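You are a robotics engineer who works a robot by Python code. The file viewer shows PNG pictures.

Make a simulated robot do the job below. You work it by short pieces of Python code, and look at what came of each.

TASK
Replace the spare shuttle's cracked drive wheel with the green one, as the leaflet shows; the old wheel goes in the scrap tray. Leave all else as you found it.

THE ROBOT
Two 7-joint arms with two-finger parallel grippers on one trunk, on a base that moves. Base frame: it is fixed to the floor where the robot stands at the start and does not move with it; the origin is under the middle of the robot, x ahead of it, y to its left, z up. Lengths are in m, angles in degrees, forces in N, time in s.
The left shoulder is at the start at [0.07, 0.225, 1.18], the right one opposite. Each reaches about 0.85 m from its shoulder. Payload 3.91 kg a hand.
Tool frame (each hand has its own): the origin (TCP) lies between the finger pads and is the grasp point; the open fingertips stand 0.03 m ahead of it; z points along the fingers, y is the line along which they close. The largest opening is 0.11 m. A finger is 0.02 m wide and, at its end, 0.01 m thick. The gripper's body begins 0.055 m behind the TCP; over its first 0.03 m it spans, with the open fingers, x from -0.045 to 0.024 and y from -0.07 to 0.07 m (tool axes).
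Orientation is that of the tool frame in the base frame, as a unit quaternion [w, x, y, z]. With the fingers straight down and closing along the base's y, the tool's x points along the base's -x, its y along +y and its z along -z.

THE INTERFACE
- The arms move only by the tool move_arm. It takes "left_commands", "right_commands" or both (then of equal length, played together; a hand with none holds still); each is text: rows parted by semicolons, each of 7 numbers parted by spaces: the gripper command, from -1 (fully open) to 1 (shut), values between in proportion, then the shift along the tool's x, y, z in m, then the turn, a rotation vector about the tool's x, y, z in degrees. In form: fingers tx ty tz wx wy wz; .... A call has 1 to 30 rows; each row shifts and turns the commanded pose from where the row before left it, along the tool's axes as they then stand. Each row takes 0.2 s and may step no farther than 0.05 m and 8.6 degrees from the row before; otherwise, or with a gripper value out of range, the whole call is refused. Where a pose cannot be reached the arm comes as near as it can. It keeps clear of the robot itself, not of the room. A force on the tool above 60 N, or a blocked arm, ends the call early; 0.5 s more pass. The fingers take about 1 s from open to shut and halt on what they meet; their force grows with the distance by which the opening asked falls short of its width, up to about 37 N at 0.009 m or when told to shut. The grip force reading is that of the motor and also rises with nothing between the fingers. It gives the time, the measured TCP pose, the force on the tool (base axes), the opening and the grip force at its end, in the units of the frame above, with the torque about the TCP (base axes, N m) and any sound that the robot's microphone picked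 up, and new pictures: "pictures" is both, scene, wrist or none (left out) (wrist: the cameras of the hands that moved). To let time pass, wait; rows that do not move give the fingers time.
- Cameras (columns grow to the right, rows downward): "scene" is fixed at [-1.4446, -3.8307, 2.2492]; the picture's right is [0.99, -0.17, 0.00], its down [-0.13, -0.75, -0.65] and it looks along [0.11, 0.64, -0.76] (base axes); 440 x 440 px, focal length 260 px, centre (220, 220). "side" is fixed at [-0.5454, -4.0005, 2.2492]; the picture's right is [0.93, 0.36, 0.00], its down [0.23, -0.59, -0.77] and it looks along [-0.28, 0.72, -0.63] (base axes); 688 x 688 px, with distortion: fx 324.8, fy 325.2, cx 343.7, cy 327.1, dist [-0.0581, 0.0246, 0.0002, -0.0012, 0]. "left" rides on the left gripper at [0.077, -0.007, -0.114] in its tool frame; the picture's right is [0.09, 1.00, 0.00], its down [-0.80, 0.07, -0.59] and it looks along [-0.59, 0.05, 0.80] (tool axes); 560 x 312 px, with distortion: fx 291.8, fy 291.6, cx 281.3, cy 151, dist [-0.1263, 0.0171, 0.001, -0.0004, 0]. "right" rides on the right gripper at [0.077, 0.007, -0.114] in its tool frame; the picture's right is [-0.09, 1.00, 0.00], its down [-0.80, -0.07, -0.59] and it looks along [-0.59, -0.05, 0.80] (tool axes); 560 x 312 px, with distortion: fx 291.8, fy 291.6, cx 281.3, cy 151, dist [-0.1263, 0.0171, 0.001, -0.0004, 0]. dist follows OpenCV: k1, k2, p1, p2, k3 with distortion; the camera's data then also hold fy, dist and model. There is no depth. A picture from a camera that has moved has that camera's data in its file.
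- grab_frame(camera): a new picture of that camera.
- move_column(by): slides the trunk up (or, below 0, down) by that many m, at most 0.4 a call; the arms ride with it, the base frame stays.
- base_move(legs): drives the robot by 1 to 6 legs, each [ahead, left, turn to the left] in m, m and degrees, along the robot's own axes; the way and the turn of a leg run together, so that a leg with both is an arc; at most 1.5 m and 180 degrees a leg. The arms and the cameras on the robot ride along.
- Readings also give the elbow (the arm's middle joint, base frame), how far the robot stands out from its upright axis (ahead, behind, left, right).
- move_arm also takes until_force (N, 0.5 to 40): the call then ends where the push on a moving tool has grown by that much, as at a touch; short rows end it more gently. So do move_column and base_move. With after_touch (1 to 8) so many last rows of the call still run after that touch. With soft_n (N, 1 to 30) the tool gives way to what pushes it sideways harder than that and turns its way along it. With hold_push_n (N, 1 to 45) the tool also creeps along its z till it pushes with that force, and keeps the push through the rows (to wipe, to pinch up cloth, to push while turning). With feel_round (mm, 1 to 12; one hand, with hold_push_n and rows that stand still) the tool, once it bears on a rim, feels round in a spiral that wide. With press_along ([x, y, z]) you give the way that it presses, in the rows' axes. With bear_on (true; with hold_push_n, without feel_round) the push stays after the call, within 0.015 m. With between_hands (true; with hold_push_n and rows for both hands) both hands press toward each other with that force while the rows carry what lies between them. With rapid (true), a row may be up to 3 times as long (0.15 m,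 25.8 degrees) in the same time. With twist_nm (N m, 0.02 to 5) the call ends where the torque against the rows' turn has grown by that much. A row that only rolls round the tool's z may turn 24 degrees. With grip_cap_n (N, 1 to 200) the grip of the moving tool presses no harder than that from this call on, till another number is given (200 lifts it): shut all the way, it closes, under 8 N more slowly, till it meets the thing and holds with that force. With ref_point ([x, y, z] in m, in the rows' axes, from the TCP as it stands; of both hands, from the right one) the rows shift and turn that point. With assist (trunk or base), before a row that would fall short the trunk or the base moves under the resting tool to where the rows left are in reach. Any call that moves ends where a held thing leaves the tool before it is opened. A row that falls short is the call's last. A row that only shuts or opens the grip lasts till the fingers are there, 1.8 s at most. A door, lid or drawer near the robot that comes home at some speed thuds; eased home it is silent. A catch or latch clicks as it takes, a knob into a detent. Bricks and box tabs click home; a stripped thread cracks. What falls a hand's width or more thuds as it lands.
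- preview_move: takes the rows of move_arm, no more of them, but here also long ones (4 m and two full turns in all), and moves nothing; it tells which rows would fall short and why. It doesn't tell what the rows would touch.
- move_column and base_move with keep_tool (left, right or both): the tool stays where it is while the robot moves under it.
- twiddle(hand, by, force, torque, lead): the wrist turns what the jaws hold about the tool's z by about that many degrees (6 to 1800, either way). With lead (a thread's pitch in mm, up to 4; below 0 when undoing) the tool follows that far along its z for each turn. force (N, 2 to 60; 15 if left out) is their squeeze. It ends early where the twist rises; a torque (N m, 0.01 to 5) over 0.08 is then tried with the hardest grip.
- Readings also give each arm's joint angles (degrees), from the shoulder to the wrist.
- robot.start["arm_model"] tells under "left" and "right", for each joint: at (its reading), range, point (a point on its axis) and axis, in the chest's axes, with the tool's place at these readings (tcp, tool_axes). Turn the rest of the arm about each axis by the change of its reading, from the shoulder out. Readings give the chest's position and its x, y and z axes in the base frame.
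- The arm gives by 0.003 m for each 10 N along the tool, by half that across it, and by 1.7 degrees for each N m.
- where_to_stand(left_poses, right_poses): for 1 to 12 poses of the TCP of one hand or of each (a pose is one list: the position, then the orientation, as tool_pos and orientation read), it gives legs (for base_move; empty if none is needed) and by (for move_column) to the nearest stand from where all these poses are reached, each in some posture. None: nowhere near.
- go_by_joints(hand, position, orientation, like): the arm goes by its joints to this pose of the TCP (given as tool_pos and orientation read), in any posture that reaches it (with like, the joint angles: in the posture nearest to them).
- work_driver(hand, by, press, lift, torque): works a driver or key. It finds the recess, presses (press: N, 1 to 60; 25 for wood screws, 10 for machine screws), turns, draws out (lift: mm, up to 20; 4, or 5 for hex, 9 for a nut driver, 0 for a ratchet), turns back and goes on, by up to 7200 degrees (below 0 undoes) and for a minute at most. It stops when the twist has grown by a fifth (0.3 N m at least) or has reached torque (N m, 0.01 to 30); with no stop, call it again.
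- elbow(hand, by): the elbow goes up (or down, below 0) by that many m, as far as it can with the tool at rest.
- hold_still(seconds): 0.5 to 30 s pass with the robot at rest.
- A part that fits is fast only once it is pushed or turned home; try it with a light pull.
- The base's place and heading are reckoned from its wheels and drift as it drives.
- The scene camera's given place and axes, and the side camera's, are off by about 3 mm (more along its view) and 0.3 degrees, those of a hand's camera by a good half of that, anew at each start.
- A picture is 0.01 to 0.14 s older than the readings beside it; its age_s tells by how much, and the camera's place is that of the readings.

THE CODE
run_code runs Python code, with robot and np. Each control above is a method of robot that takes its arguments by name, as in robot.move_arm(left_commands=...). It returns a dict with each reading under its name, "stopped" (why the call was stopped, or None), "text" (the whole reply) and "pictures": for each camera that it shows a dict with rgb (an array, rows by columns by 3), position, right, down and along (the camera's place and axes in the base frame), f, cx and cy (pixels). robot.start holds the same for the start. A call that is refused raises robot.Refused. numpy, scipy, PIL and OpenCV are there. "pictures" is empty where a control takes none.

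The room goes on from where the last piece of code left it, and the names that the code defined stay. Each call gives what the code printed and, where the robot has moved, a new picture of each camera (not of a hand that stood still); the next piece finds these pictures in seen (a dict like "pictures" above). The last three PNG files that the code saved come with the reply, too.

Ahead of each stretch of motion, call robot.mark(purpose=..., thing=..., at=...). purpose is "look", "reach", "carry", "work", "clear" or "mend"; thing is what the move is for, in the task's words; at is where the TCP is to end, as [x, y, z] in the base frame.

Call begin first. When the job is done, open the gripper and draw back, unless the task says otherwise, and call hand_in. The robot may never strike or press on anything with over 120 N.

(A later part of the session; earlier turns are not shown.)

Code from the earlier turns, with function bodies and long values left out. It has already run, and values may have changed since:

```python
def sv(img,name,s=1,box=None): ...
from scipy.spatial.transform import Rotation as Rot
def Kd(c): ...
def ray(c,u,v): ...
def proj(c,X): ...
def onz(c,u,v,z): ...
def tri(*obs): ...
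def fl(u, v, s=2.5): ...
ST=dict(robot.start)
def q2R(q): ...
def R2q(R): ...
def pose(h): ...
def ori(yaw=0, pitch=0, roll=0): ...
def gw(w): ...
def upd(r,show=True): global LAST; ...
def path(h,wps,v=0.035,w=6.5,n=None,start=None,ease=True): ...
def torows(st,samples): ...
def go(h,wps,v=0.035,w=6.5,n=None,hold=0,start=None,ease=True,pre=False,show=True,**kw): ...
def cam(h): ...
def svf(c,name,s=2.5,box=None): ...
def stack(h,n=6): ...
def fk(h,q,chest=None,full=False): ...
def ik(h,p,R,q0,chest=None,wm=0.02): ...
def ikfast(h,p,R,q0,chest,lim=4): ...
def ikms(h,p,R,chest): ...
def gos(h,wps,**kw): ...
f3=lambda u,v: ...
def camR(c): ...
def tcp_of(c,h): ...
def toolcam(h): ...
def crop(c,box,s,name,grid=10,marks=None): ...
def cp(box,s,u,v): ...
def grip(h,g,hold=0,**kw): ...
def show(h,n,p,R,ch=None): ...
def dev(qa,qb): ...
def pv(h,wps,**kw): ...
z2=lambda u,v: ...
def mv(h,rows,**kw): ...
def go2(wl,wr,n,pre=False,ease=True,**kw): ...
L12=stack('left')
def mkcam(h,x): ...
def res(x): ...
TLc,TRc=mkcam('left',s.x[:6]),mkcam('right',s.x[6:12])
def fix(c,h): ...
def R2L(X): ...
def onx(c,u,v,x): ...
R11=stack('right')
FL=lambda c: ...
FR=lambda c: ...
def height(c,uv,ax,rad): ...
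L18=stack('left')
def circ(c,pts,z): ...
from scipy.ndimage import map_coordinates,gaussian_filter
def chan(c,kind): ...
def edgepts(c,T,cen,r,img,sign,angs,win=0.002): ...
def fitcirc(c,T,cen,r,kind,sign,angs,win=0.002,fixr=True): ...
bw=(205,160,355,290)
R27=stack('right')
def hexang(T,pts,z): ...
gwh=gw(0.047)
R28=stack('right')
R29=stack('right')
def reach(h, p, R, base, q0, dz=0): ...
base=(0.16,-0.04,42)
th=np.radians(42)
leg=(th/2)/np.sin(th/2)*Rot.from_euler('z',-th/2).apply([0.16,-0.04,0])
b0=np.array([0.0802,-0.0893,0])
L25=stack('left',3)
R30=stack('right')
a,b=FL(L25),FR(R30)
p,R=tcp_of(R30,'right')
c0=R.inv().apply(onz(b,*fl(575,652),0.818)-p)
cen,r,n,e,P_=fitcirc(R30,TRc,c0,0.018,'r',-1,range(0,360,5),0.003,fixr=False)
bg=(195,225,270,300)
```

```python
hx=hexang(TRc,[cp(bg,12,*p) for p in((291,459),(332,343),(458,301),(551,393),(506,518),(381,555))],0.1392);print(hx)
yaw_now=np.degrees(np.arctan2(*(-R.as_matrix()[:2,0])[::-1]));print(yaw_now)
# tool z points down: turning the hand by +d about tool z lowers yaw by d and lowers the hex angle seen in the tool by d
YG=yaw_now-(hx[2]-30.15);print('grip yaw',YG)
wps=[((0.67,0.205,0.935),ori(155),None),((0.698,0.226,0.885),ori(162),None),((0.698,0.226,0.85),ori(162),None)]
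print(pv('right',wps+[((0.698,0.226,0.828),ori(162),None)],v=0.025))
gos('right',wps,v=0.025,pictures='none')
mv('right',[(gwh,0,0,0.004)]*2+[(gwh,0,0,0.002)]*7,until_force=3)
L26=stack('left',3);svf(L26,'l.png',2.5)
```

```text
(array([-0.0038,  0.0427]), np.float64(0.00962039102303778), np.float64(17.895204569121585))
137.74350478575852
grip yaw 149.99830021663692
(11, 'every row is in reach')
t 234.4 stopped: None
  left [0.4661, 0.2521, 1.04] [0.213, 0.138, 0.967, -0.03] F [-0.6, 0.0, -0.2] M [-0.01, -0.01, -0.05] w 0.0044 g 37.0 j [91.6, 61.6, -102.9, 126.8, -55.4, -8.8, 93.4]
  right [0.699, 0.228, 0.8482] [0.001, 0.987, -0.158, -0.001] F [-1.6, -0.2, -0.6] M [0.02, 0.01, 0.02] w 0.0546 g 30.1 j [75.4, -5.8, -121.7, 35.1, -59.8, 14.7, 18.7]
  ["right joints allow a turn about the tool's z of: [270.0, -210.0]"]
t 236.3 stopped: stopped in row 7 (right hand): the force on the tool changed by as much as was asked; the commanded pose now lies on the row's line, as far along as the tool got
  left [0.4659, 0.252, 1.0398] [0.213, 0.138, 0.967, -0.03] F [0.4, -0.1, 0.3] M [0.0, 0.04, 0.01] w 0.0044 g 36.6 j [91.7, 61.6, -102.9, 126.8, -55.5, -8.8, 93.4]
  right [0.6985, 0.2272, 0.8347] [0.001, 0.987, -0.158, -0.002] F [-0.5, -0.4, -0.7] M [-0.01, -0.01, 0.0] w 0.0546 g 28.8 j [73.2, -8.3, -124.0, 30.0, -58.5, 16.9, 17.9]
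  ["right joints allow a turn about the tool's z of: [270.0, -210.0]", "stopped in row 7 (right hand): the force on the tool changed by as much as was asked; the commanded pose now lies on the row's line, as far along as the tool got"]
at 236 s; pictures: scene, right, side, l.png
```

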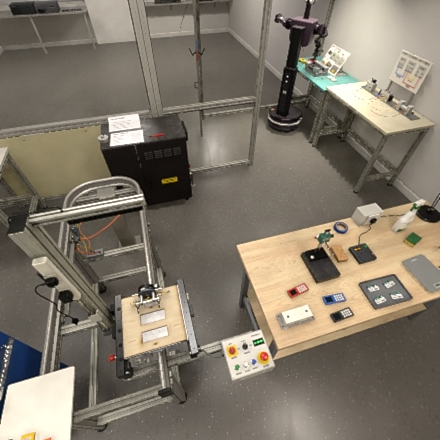

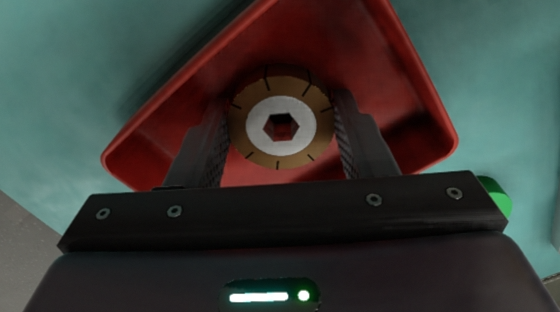

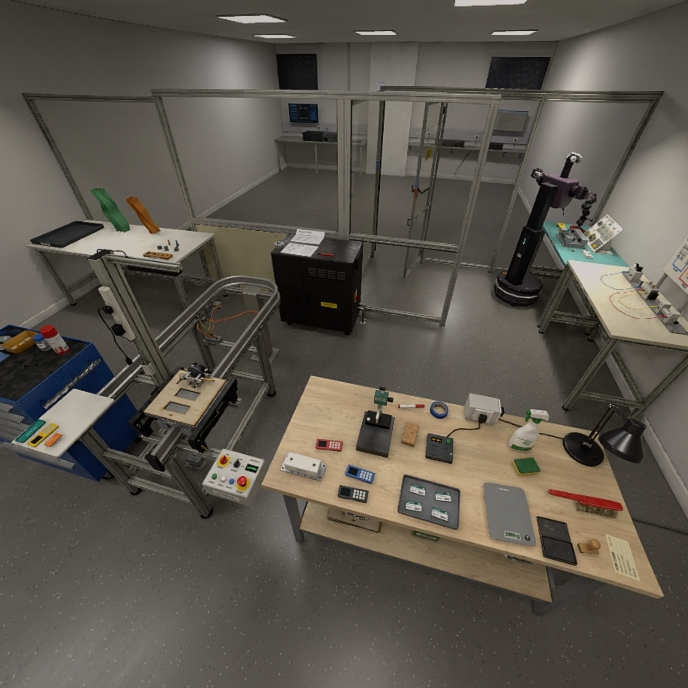

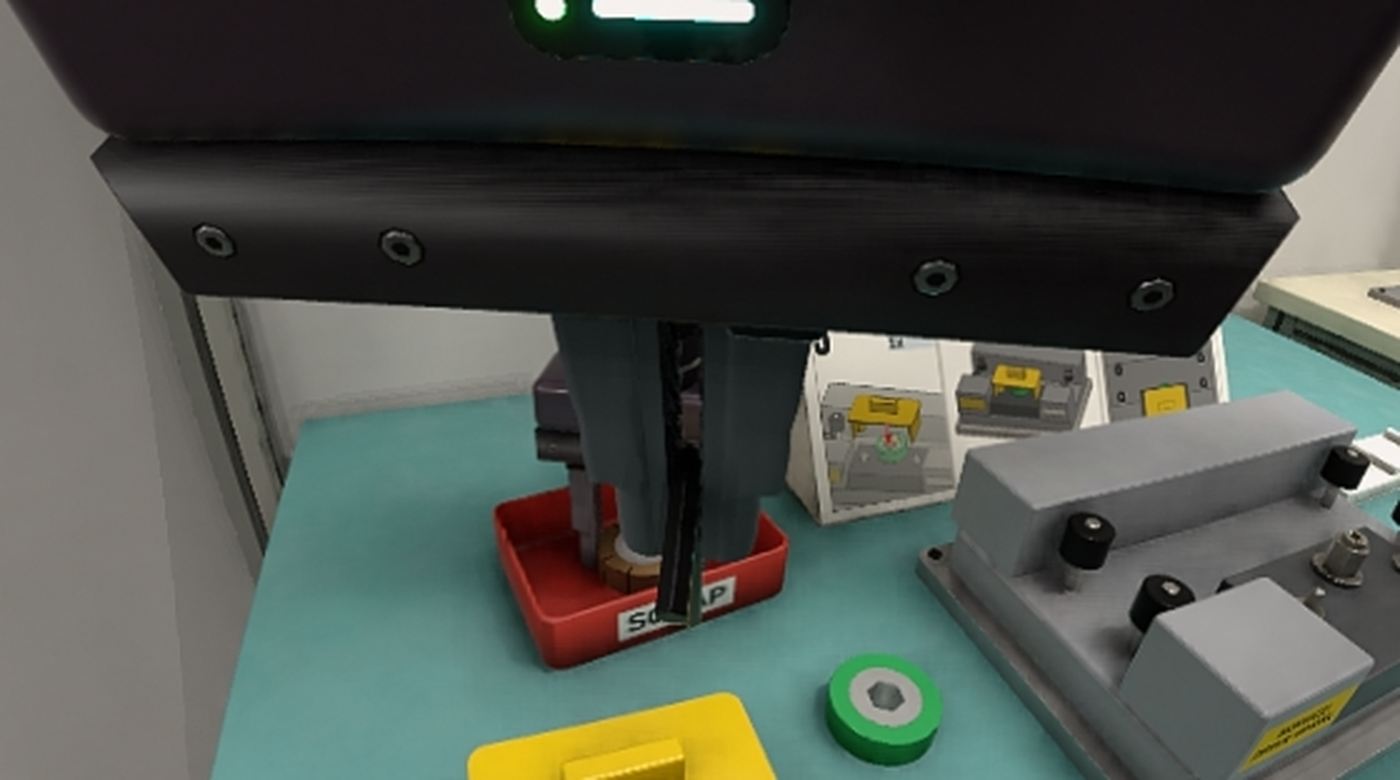

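```python
pr,Rr=pose('right')
robot.mark(purpose='clear',thing='cracked drive wheel',at=(pr+[0,0,0.06]).round(3).tolist())
grip('right',gw(0.067),pictures='none')
t=np.array([0.567,0.127,0.872])
robot.mark(purpose='reach',thing='green drive wheel',at=t.tolist())
gos('right',[(pr+[0,0,0.05],Rr,None),((0.65,0.19,0.905),ori(157),gw(0.074)),((0.572,0.131,0.895),ori(150),None),(t,ori(150),None)],v=0.028)
R31=stack('right');p,R=tcp_of(R31,'right')
cen,r,n,e,P_=fitcirc(R31,TRc,R.inv().apply([0.567,0.127,0.818]-p),0.018,'r',-1,range(0,360,5),0.004);print(cen,r,n,e,p+R.apply(cen))
crop(R31,bw,8,'a.png',marks=P_)
```

```text
t 237.1 stopped: None
  left [0.466, 0.2521, 1.0401] [0.213, 0.138, 0.967, -0.03] F [-1.0, -0.4, -0.7] M [-0.02, -0.02, -0.01] w 0.0044 g 37.2 j [91.7, 61.6, -102.9, 126.8, -55.5, -8.7, 93.5]
  right [0.6974, 0.2279, 0.8357] [0.002, 0.987, -0.158, -0.002] F [-0.6, 0.1, 0.3] M [0.02, 0.0, 0.01] w 0.0669 g 0.1 j [73.3, -8.1, -123.8, 30.4, -58.6, 16.7, 18.0]
  ["right joints allow a turn about the tool's z of: [270.0, -210.0]"]
t 240.7 stopped: None
  left [0.466, 0.2521, 1.04] [0.213, 0.138, 0.967, -0.03] F [0.5, -0.6, 0.5] M [-0.01, 0.0, 0.02] w 0.0044 g 37.3 j [91.5, 61.6, -103.0, 126.6, -55.3, -8.8, 93.2]
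  right [0.5679, 0.1247, 0.8713] [0.0, 0.967, -0.255, 0.004] F [-0.6, 0.1, 0.6] M [0.03, 0.01, 0.0] w 0.0739 g 0.0 j [76.8, 14.7, -111.4, 88.9, -65.1, -12.9, 55.1]
  ["right joints allow a turn about the tool's z of: [130.0, -250.0]"]
[-0.0035 -0.0018  0.0532] 0.018 72 0.06700177987996325 [0.5666 0.1271 0.8193]
at 241 s; pictures: scene, right, side, a.png
```

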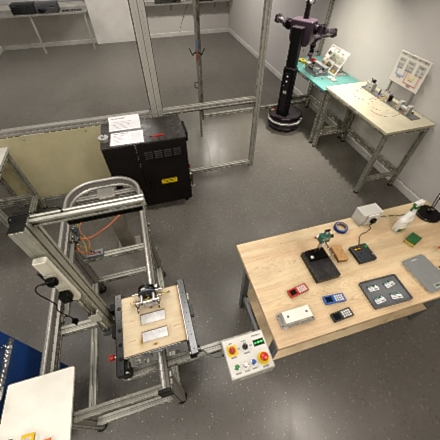

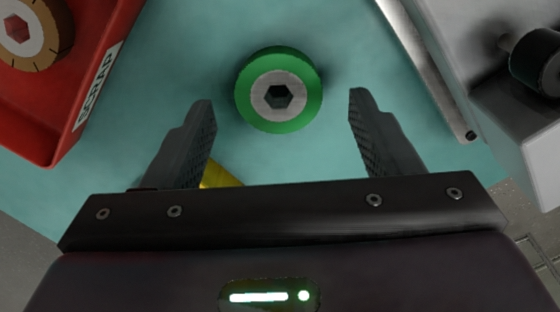

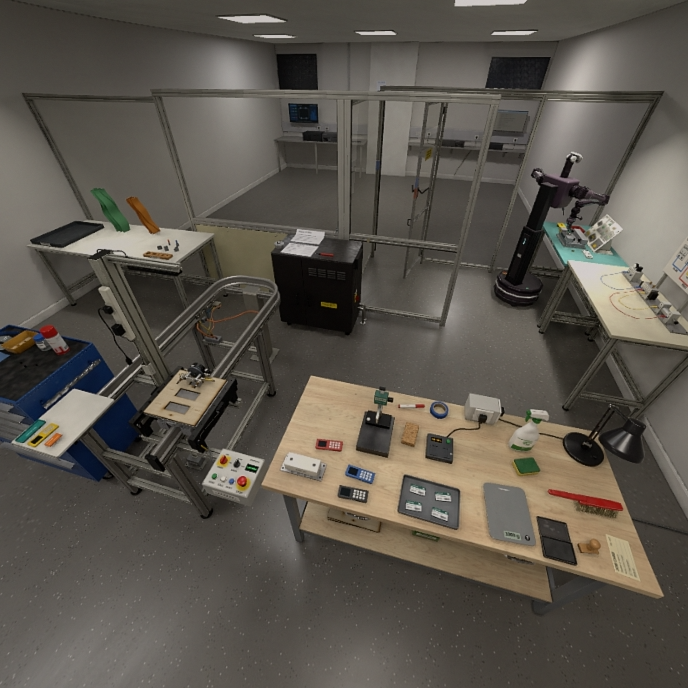

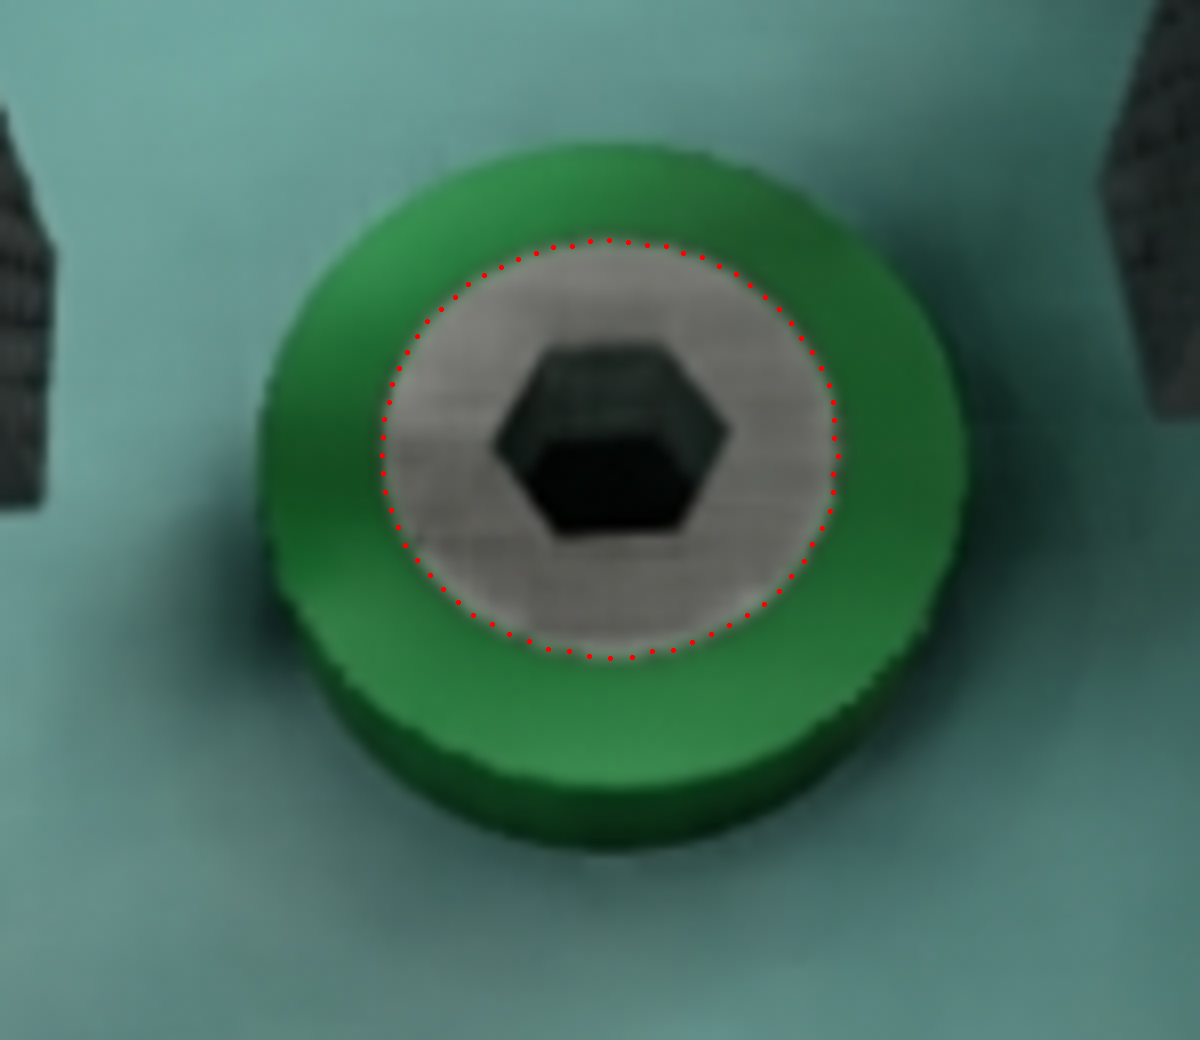

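```python
hx=hexang(TRc,[cp(bw,8,*p) for p in((492,446),(546,346),(664,341),(731,430),(681,534),(555,541))],cen[2]);print(hx)
pr,Rr=pose('right')
t=pr+Rr.apply([cen[0],cen[1],cen[2]])+[0,0,0.015]
gos('right',[(t+[0,0,0.02],ori(150),gw(0.068)),(t,ori(150),gw(0.068))],v=0.012,until_force=4,pictures='none')
R32=cam('right');cen,r,n,e,P_=fitcirc(R32,TRc,[0,0,0.015],0.018,'r',-1,range(0,360,5),0.004);print(cen,n,e)
mv('right',[(gwh,float(np.clip(cen[0],-.003,.003)),float(np.clip(cen[1],-.003,.003)),0),(gwh,),(gwh,),(gwh,)])
R33=stack('right');cen,r,n,e,P_=fitcirc(R33,TRc,[0,0,0.015],0.018,'r',-1,range(0,360,5),0.004);print(cen,n,e)
bq=(195,140,365,290);crop(R33,bq,7,'a.png',marks=P_)
```

```text
(array([-0.0035, -0.0019]), np.float64(0.00962153257202582), np.float64(31.346731367874042))
t 242.7 stopped: None
  left [0.466, 0.2521, 1.04] [0.213, 0.138, 0.967, -0.03] F [0.0, 0.6, 0.1] M [0.04, 0.02, -0.04] w 0.0044 g 37.8 j [91.5, 61.6, -103.0, 126.6, -55.3, -8.8, 93.2]
  right [0.5649, 0.1285, 0.8326] [-0.003, 0.966, -0.26, -0.001] F [-0.2, 1.1, -0.5] M [0.02, 0.0, 0.01] w 0.0678 g 0.0 j [72.5, 12.3, -113.1, 82.3, -60.8, -13.7, 51.6]
  ["right joints allow a turn about the tool's z of: [140.0, -240.0]"]
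[0.0008 0.0019 0.0156] 72 0.06343992292934426
t 243.5 stopped: None
  left [0.466, 0.2521, 1.04] [0.213, 0.138, 0.967, -0.03] F [1.1, 0.3, -0.2] M [-0.03, 0.01, 0.04] w 0.0044 g 37.6 j [91.5, 61.6, -103.0, 126.6, -55.3, -8.8, 93.2]
  right [0.5669, 0.1259, 0.8325] [-0.002, 0.966, -0.26, -0.001] F [0.3, 0.5, -0.6] M [-0.03, -0.03, -0.01] w 0.0547 g 28.5 j [72.5, 12.7, -113.2, 82.7, -60.7, -13.8, 51.6]
  ["right joints allow a turn about the tool's z of: [140.0, -240.0]"]
[-0.0014 -0.      0.0149] 72 0.06560298488277917
at 244 s; pictures: scene, right, side, a.png
```

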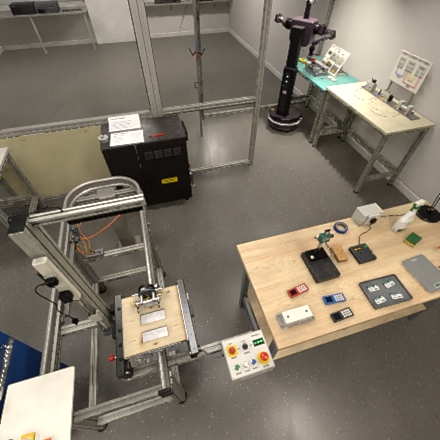

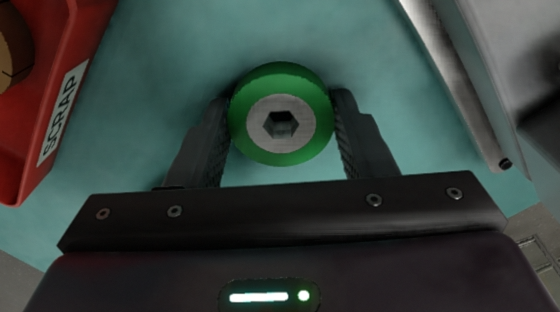

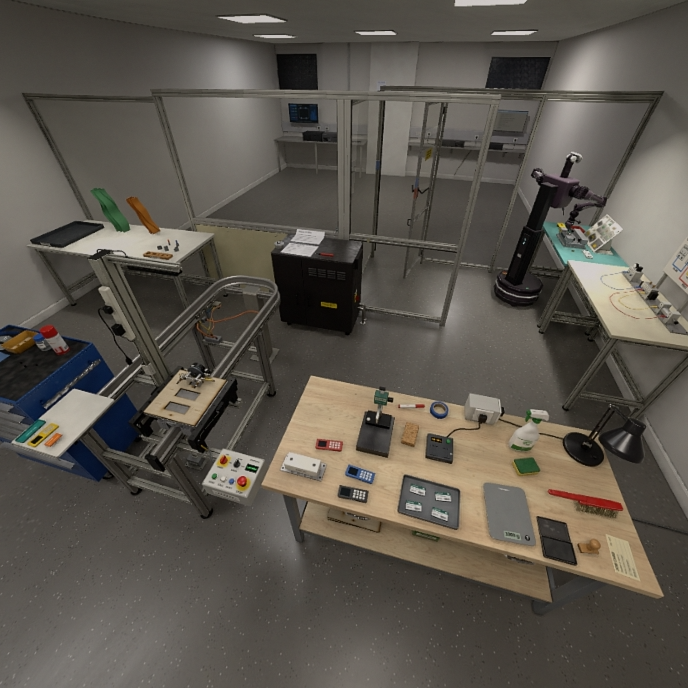

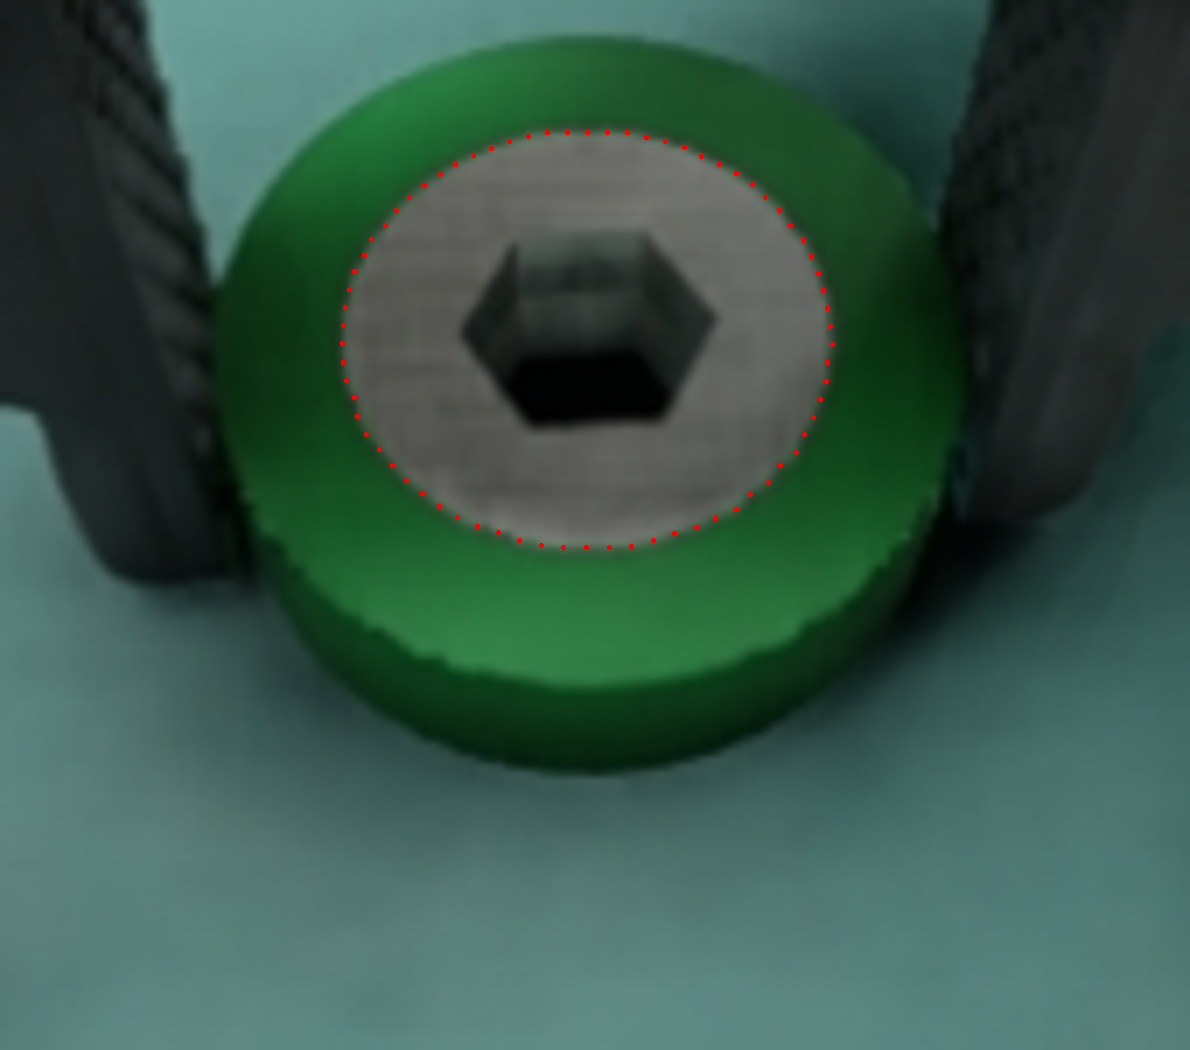

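```python
GH=hexang(TRc,[cp(bq,7,*p) for p in((459,332),(518,238),(646,229),(719,319),(665,421),(531,432))],cen[2]);print(GH)
print('old',hexang(TRc,[cp(bq,7,*p) for p in((456,320),(513,219),(641,210),(717,299),(664,405),(530,415))],0.013))
pr,Rr=pose('right')
robot.mark(purpose='carry',thing='green drive wheel (to the hex shaft)',at=[0.536,-0.116,0.945])
gos('right',[(pr+[0.002,0.002,0.04],Rr,None),((0.5976,0.1556,0.958),ori(137.7),None)],v=0.028,pictures='none')
upd(robot.base_move(legs=[[-0.138,0.097,-41.6]]))
print(ST['robot x, y, heading'])
L27=stack('left');R34=stack('right');crop(L27,(280,145,380,260),9,'a.png');svf(R34,'r.png',3)
```

```text
(array([-0.0013, -0.0002]), np.float64(0.009639542945288286), np.float64(30.891895588356228))
old (array([-0.0016, -0.0001]), np.float64(0.00966932217519804), np.float64(29.762923592581032))
t 245.3 stopped: None
  left [0.4658, 0.2523, 1.04] [0.213, 0.138, 0.967, -0.03] F [1.2, 0.0, -0.9] M [-0.02, 0.02, 0.0] w 0.0044 g 36.9 j [91.8, 61.7, -102.8, 126.8, -55.6, -8.6, 93.5]
  right [0.5954, 0.1557, 0.9573] [0.0, 0.933, -0.361, 0.001] F [0.1, 0.4, -0.8] M [-0.02, 0.04, 0.03] w 0.0547 g 29.0 j [87.4, 15.1, -106.8, 90.1, -72.3, -2.7, 68.9]
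  ["right joints allow a turn about the tool's z of: [110.0, -260.0]"]
t 247.7 stopped: None
  left [0.4929, 0.053, 1.0393] [0.188, 0.464, 0.86, -0.101] F [-1.1, 0.8, -0.4] M [0.0, 0.0, -0.01] w 0.0044 g 37.1 j [91.8, 61.6, -102.8, 126.7, -55.6, -8.5, 93.4]
  right [0.5302, -0.1054, 0.9567] [-0.001, 0.75, -0.662, -0.001] F [-0.1, 0.3, -1.0] M [0.01, 0.02, -0.01] w 0.0547 g 29.6 j [87.3, 15.1, -106.9, 89.9, -72.3, -2.7, 68.7]
  []
[0.0779, -0.0919, 0.8]
at 248 s; pictures: scene, right, left, side, a.png, r.png
```

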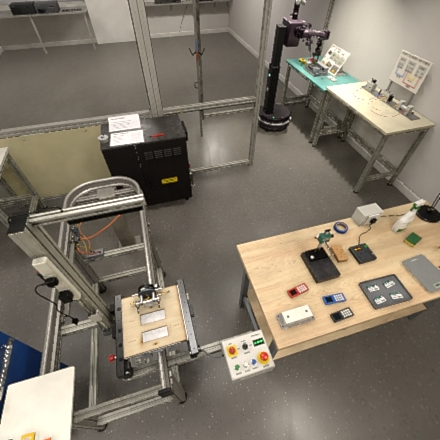

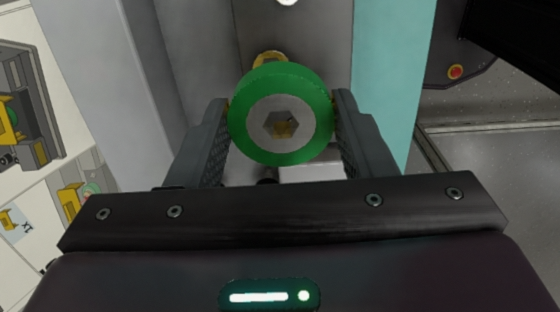

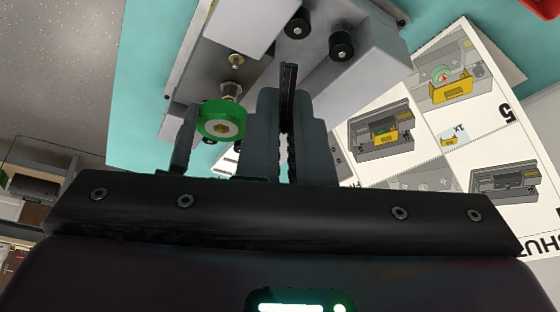

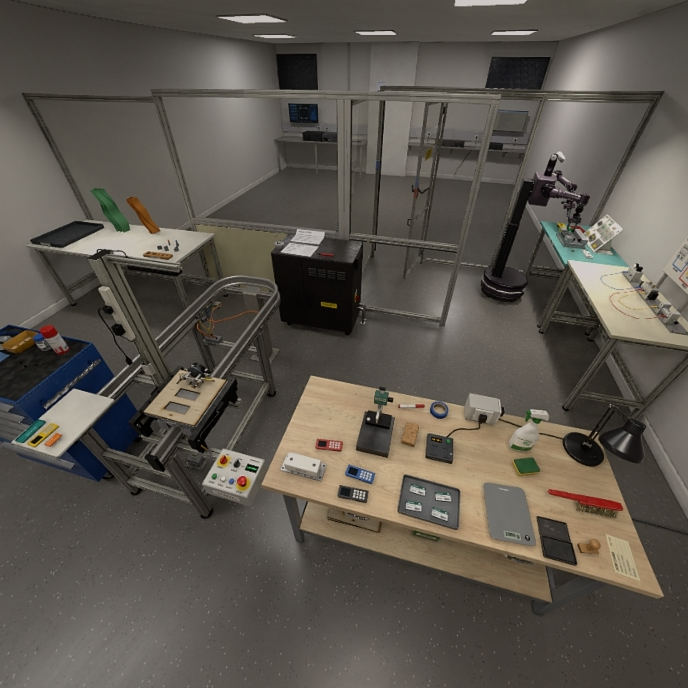

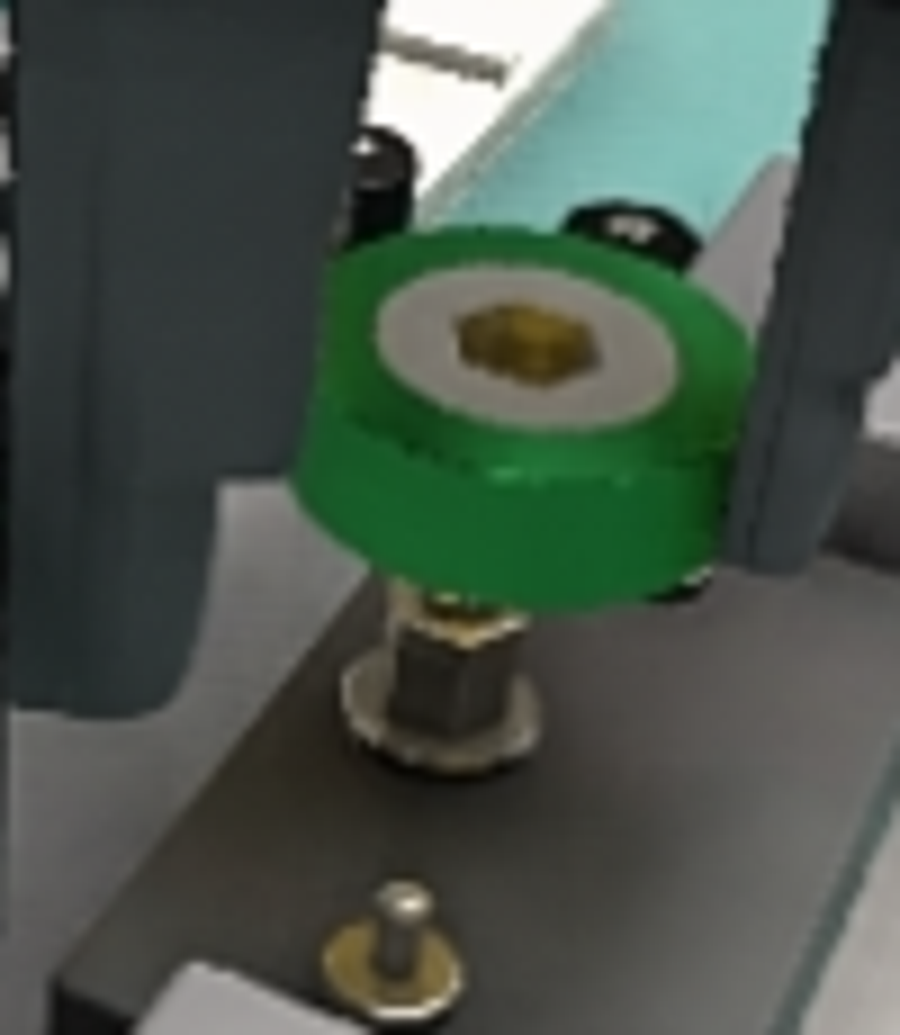

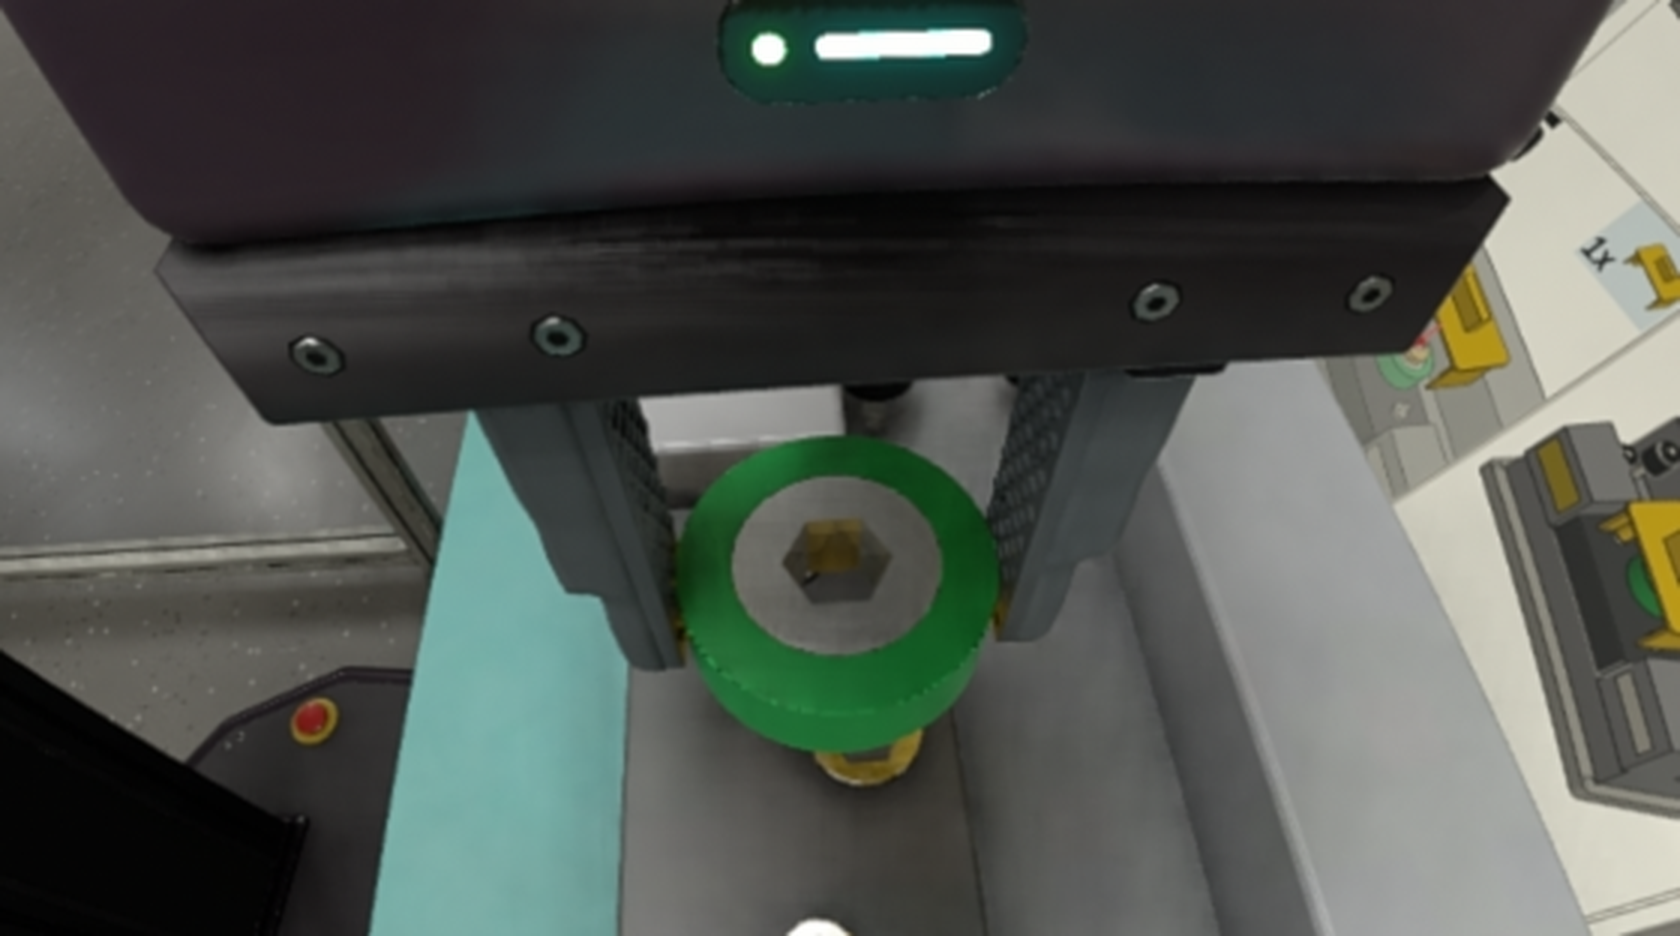

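```python
def pindisc(c,T,guess,r=0.0085,fixr=True,angs=list(range(-120,121,8))):
    return fitcirc(c,T,guess,r,'g',-1,angs,0.003,fixr=fixr)
def edge_line(c,T,y0,z,xs,sign,win=0.004):
    img=chan(c,'g');out=[]
    for x in xs:
        yy=y0+np.linspace(-win,win,61);uv=proj(T,np.c_[np.full(61,x),yy,np.full(61,z)]);v=map_coordinates(img,[uv[:,1],uv[:,0]],order=3,mode='nearest')
        g=sign*np.gradient(gaussian_filter(v,2));k=np.argmax(g);lo,hi=max(k-6,0),min(k+7,61);w=np.clip(g[lo:hi]-0.3*g[k],0,None);out.append((x,(yy[lo:hi]*w).sum()/w.sum()))
    out=np.array(out);a=np.polyfit(out[:,0],out[:,1],1);return np.degrees(np.arctan(a[0])),a[1],np.abs(np.polyval(a,out[:,0])-out[:,1]).max()
for dz in(0.019,0.021,0.023):
    o=[]
    for c,hub,uv in((R28,np.array([-0.0017,-0.0001,0.013]),(301,19)),(R29,np.array([-0.0017,-0.0001,0.0578]),(298,5))):
        g0=onz(TRc,*uv,hub[2]+dz);an=list(range(-180,180,8)) if c is R28 else list(range(60,301,8))
        cen,r,n,e,P_=pindisc(c,TRc,g0,fixr=False,angs=an);o.append((cen-hub,round(r,5),n,round(e,3)))
    g0=onz(TRc,*cp(bw,8,405,148),0.0558+dz);cen,r,n,e,P_=pindisc(R27,TRc,g0,fixr=False,angs=list(range(-130,131,8)));o.append((cen-[0.0017,0.0003,0.0558],round(r,5),n,round(e,3)))
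    print(dz,*o,sep='\n   ')
crop(R28,(200,230,330,312),8,'a.png');crop(R34,(250,225,330,312),10,'b.png')
for c,zz in((R28,0.013),(R29,0.0578),(R27,0.0558),(R34,0.0585)):
    y0=onz(TRc,*{id(R28):(383,30),id(R29):(362,30),id(R27):(362,30),id(R34):(352,30)}[id(c)],zz+0.024);print(y0,edge_line(c,TRc,y0[1],zz+0.024,np.linspace(0.018,0.046,15),1))
```

```text
0.019
   (array([0.0483, 0.0142, 0.019 ]), np.float64(0.00765), 45, np.float64(0.057))
   (array([0.0488, 0.0148, 0.019 ]), np.float64(0.00775), 31, np.float64(0.061))
   (array([-0.0483,  0.0139,  0.019 ]), np.float64(0.00805), 33, np.float64(0.134))
0.021
   (array([0.0479, 0.0143, 0.021 ]), np.float64(0.00775), 45, np.float64(0.057))
   (array([0.0485, 0.0149, 0.021 ]), np.float64(0.00783), 31, np.float64(0.063))
   (array([-0.0496,  0.014 ,  0.021 ]), np.float64(0.00814), 33, np.float64(0.134))
0.023
   (array([0.0475, 0.0144, 0.023 ]), np.float64(0.00786), 45, np.float64(0.059))
   (array([0.0482, 0.015 , 0.023 ]), np.float64(0.00792), 31, np.float64(0.063))
   (array([-0.0509,  0.0141,  0.023 ]), np.float64(0.00822), 33, np.float64(0.134))
[0.0377 0.0558 0.037 ] (np.float64(-0.48330401533378914), np.float64(0.056468931411635344), np.float64(0.00011546339519692694))
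[0.027  0.0561 0.0818] (np.float64(-0.5572165213558129), np.float64(0.05708594775839644), np.float64(0.00015533195061320781))
[0.0275 0.0556 0.0798] (np.float64(-0.1193807351377308), np.float64(0.056249375861558926), np.float64(0.00012894252668387007))
[0.0272 0.0496 0.0825] (np.float64(0.28557527765208934), np.float64(0.05014422424115088), np.float64(0.00016017382506262196))
at 248 s; pictures: a.png, b.png
```

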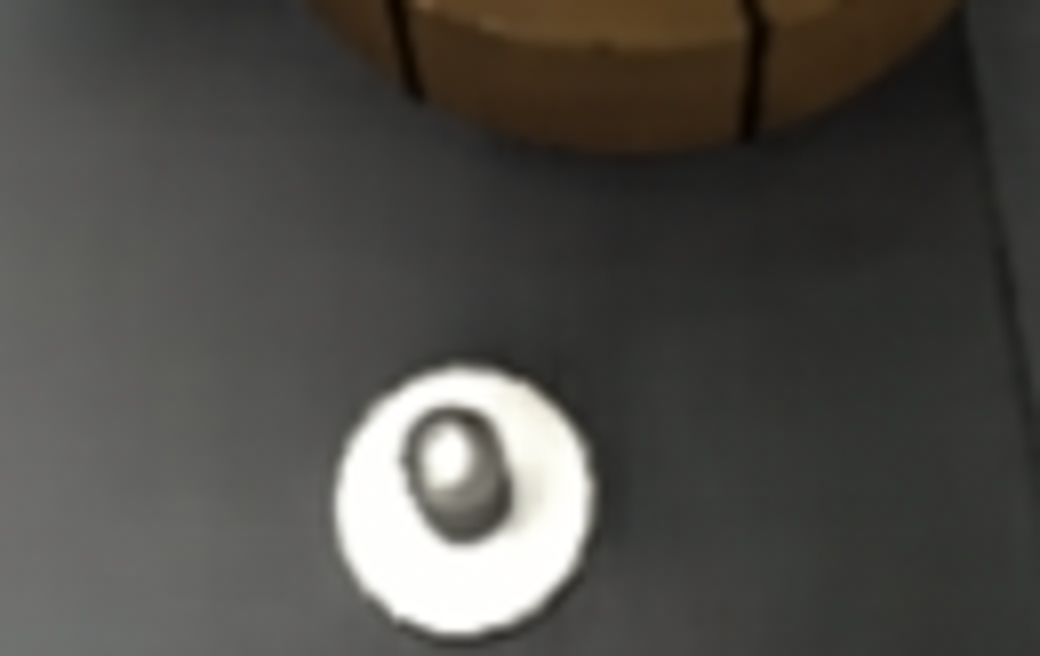

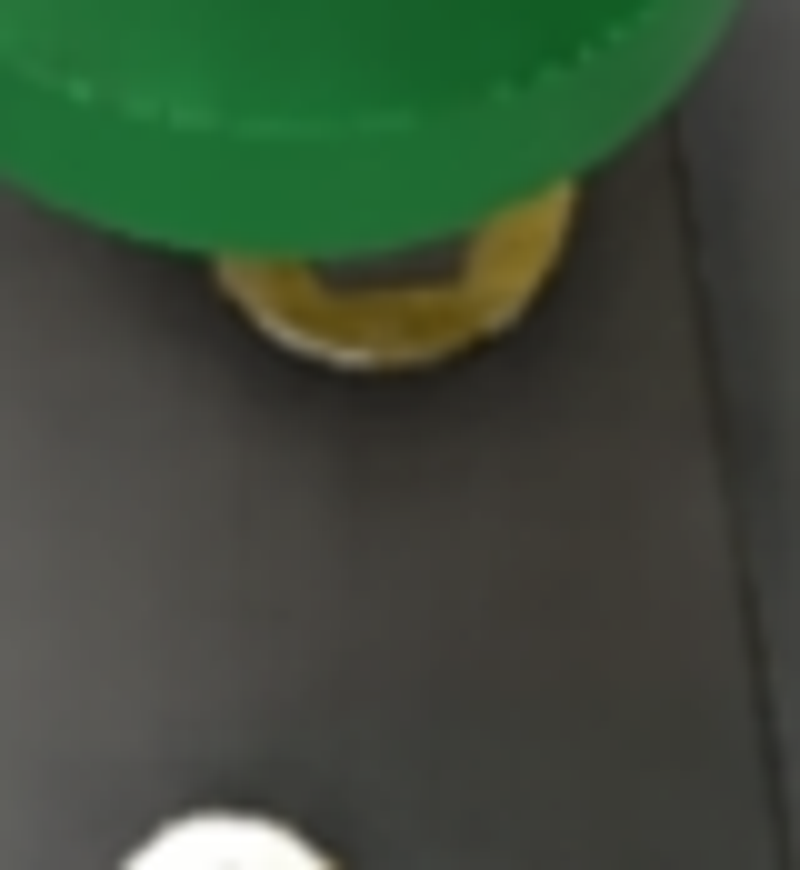

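```python
bb=(250,225,330,312)
A_,B_=onz(TRc,*cp(bb,10,326,293),0.0765),onz(TRc,*cp(bb,10,464,284),0.0765);print(A_,B_)
sh=(A_+B_)/2-[0.008,0,0];print('shaft',sh,'pin edge',onz(TRc,*cp(bb,10,225,812),0.0775)+[0.0078-0.0483,-0.0142,0])
cen,r,n,e,P_=fitcirc(R34,TRc,[-0.0014,0,0.015],0.018,'r',-1,range(0,360,5),0.004);print('hub',cen);HUB=cen
d=sh-HUB;dz=0.0585-0.003-0.033-0.004
mv('right',[(gwh,d[0]*0.3,d[1]*0.3,dz*0.1),(gwh,d[0]*0.45,d[1]*0.45,dz*0.25,0,0,-0.3),(gwh,d[0]*0.25,d[1]*0.25,dz*0.3),(gwh,0,0,dz*0.25),(gwh,0,0,dz*0.1)],pictures='none')
def shaft_from_pin(c,zhub,kind='g'):
    g0=np.array([0.0483-0.0014,0.0142,zhub+0.019])
    cen,r,n,e,P_=fitcirc(c,TRc,g0,0.0077,kind,-1,list(range(-180,180,8)),0.0035,fixr=False)
    a,y0,er=edge_line(c,TRc,cen[1]+0.0565-0.0142,zhub+0.024,np.linspace(0.018,0.046,15),1)
    off=Rot.from_euler('z',a+0.48,degrees=True).apply([0.0483,0.0142,0])
    print('pin',cen,round(r,5),n,round(e,3),'edge',round(a,2),round(y0,4),'shaft',cen[:2]-off[:2],'by edge y',round(y0-0.0566,4))
    return cen[:2]-off[:2],P_
R35=stack('right');L28=stack('left');zh=(tcp_of(R35,'right')[0][2]+pose('right')[0][2])/2-0.899;print(zh)
sh,P_=shaft_from_pin(R35,zh);crop(R35,(195,140,365,312),6,'b.png',marks=P_);crop(L28,(280,145,380,260),9,'a.png')
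```

```text
[ 0.0144 -0.0012  0.0765] [ 0.0146 -0.0104  0.0765]
shaft [ 0.0065 -0.0058  0.0765] pin edge [ 0.006  -0.0063  0.0775]
hub [-0.0013 -0.0001  0.0147]
t 248.9 stopped: None
  left [0.4927, 0.0518, 1.0406] [0.188, 0.465, 0.859, -0.101] F [0.3, 0.1, 0.0] M [-0.01, 0.01, 0.0] w 0.0044 g 36.8 j [91.8, 61.7, -102.8, 126.8, -55.6, -8.6, 93.5]
  right [0.5342, -0.1117, 0.9385] [0.0, 0.75, -0.661, -0.001] F [-0.2, 0.4, -1.0] M [0.03, 0.0, 0.01] w 0.0547 g 29.2 j [85.6, 15.1, -108.1, 87.6, -70.4, -3.7, 66.5]
  ["right joints allow a turn about the tool's z of: [110.0, -260.0]"]
0.04021389936106501
pin [0.0483 0.0125 0.0592] 0.00764 34 0.066 edge 0.38 0.0541 shaft [ 0.0002 -0.0024] by edge y -0.0025
at 249 s; pictures: scene, right, side, b.png, a.png
```

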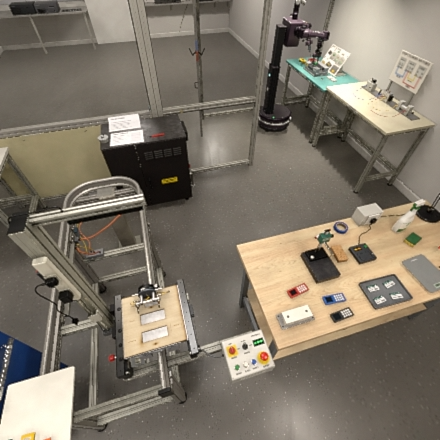

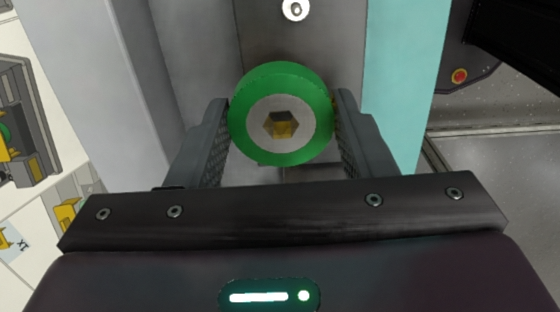

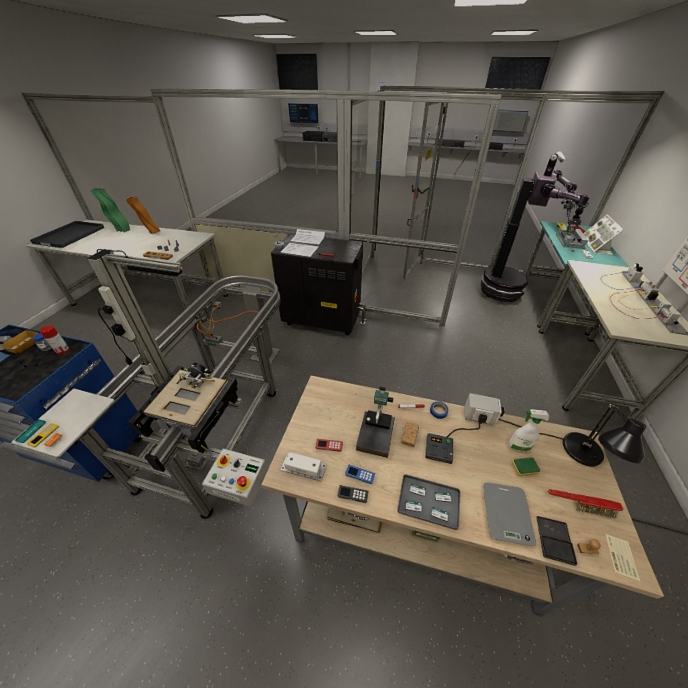

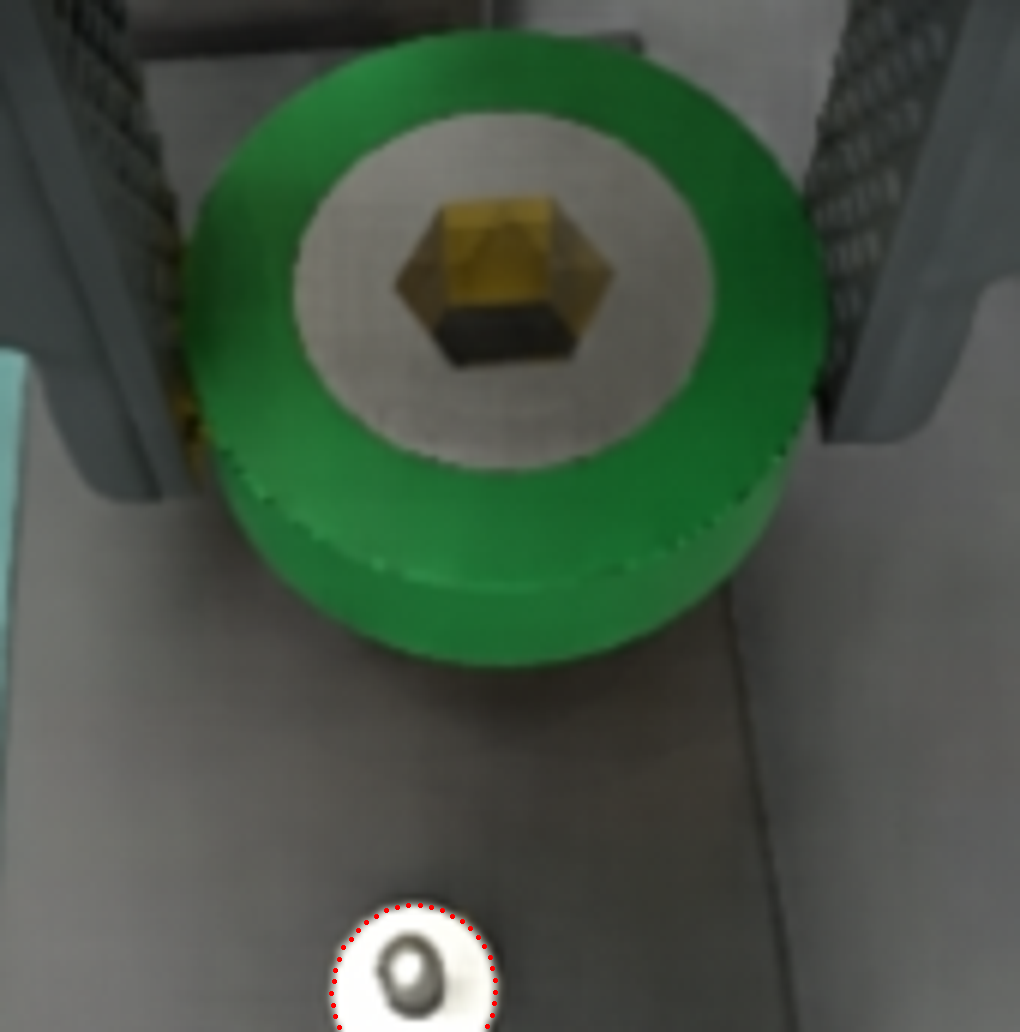

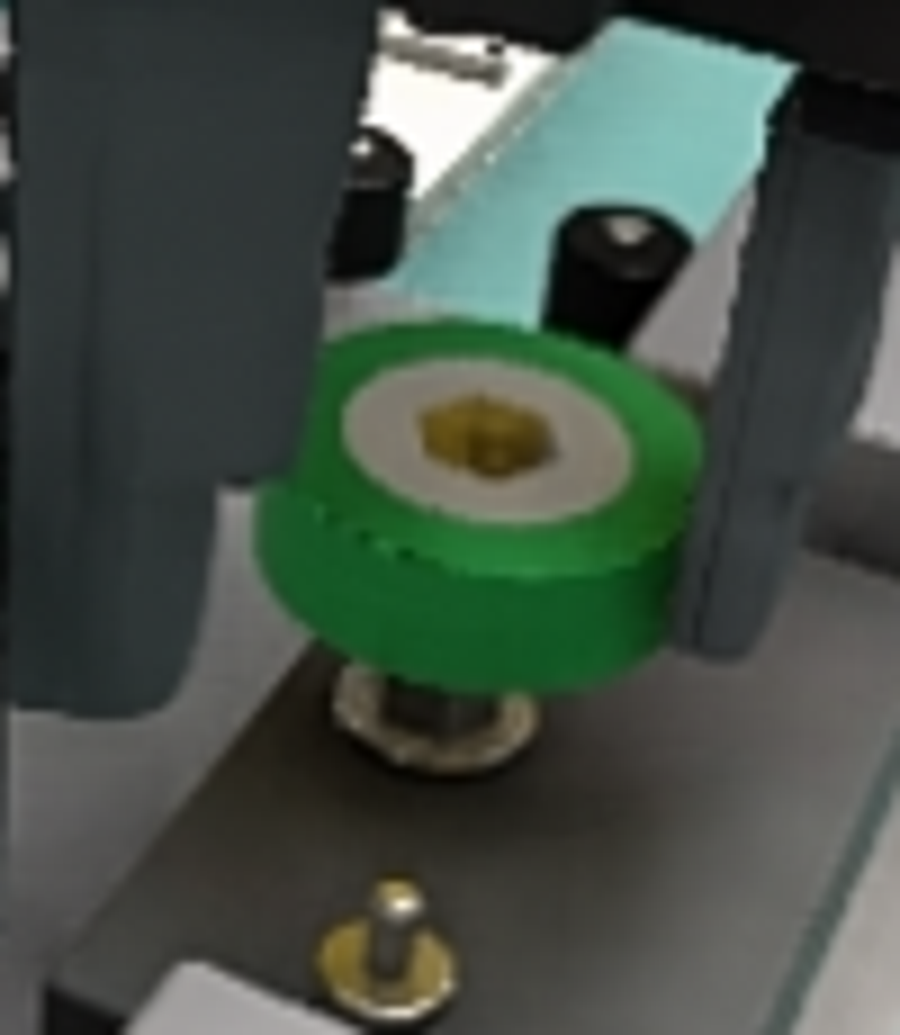

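```python
d=sh-HUB[:2]
mv('right',[(gwh,d[0]*0.6,d[1]*0.6,0.001),(gwh,d[0]*0.4,d[1]*0.4,0.002),(gwh,0,0,0.002)],until_force=4,pictures='none')
R36=stack('right',4);zh=(tcp_of(R36,'right')[0][2]+pose('right')[0][2])/2-0.899;print(zh)
sh,P_=shaft_from_pin(R36,zh);print('off',sh-HUB[:2])
```

```text
t 249.8 stopped: None
  left [0.4927, 0.0519, 1.0406] [0.188, 0.465, 0.859, -0.101] F [0.0, 0.0, -0.2] M [-0.01, 0.01, -0.02] w 0.0044 g 36.4 j [91.8, 61.7, -102.8, 126.8, -55.6, -8.6, 93.5]
  right [0.5383, -0.1115, 0.935] [-0.001, 0.749, -0.662, 0.0] F [0.9, -0.4, -0.6] M [-0.05, 0.02, 0.01] w 0.0547 g 29.2 j [85.2, 15.0, -108.4, 86.5, -69.9, -3.7, 65.6]
  ["right joints allow a turn about the tool's z of: [110.0, -260.0]"]
0.03642895726990447
pin [0.0467 0.0162 0.0554] 0.00762 36 0.053 edge 0.24 0.0579 shaft [-0.0014  0.0014] by edge y 0.0013
off [-0.0002  0.0015]
at 250 s; pictures: scene, right, side
```

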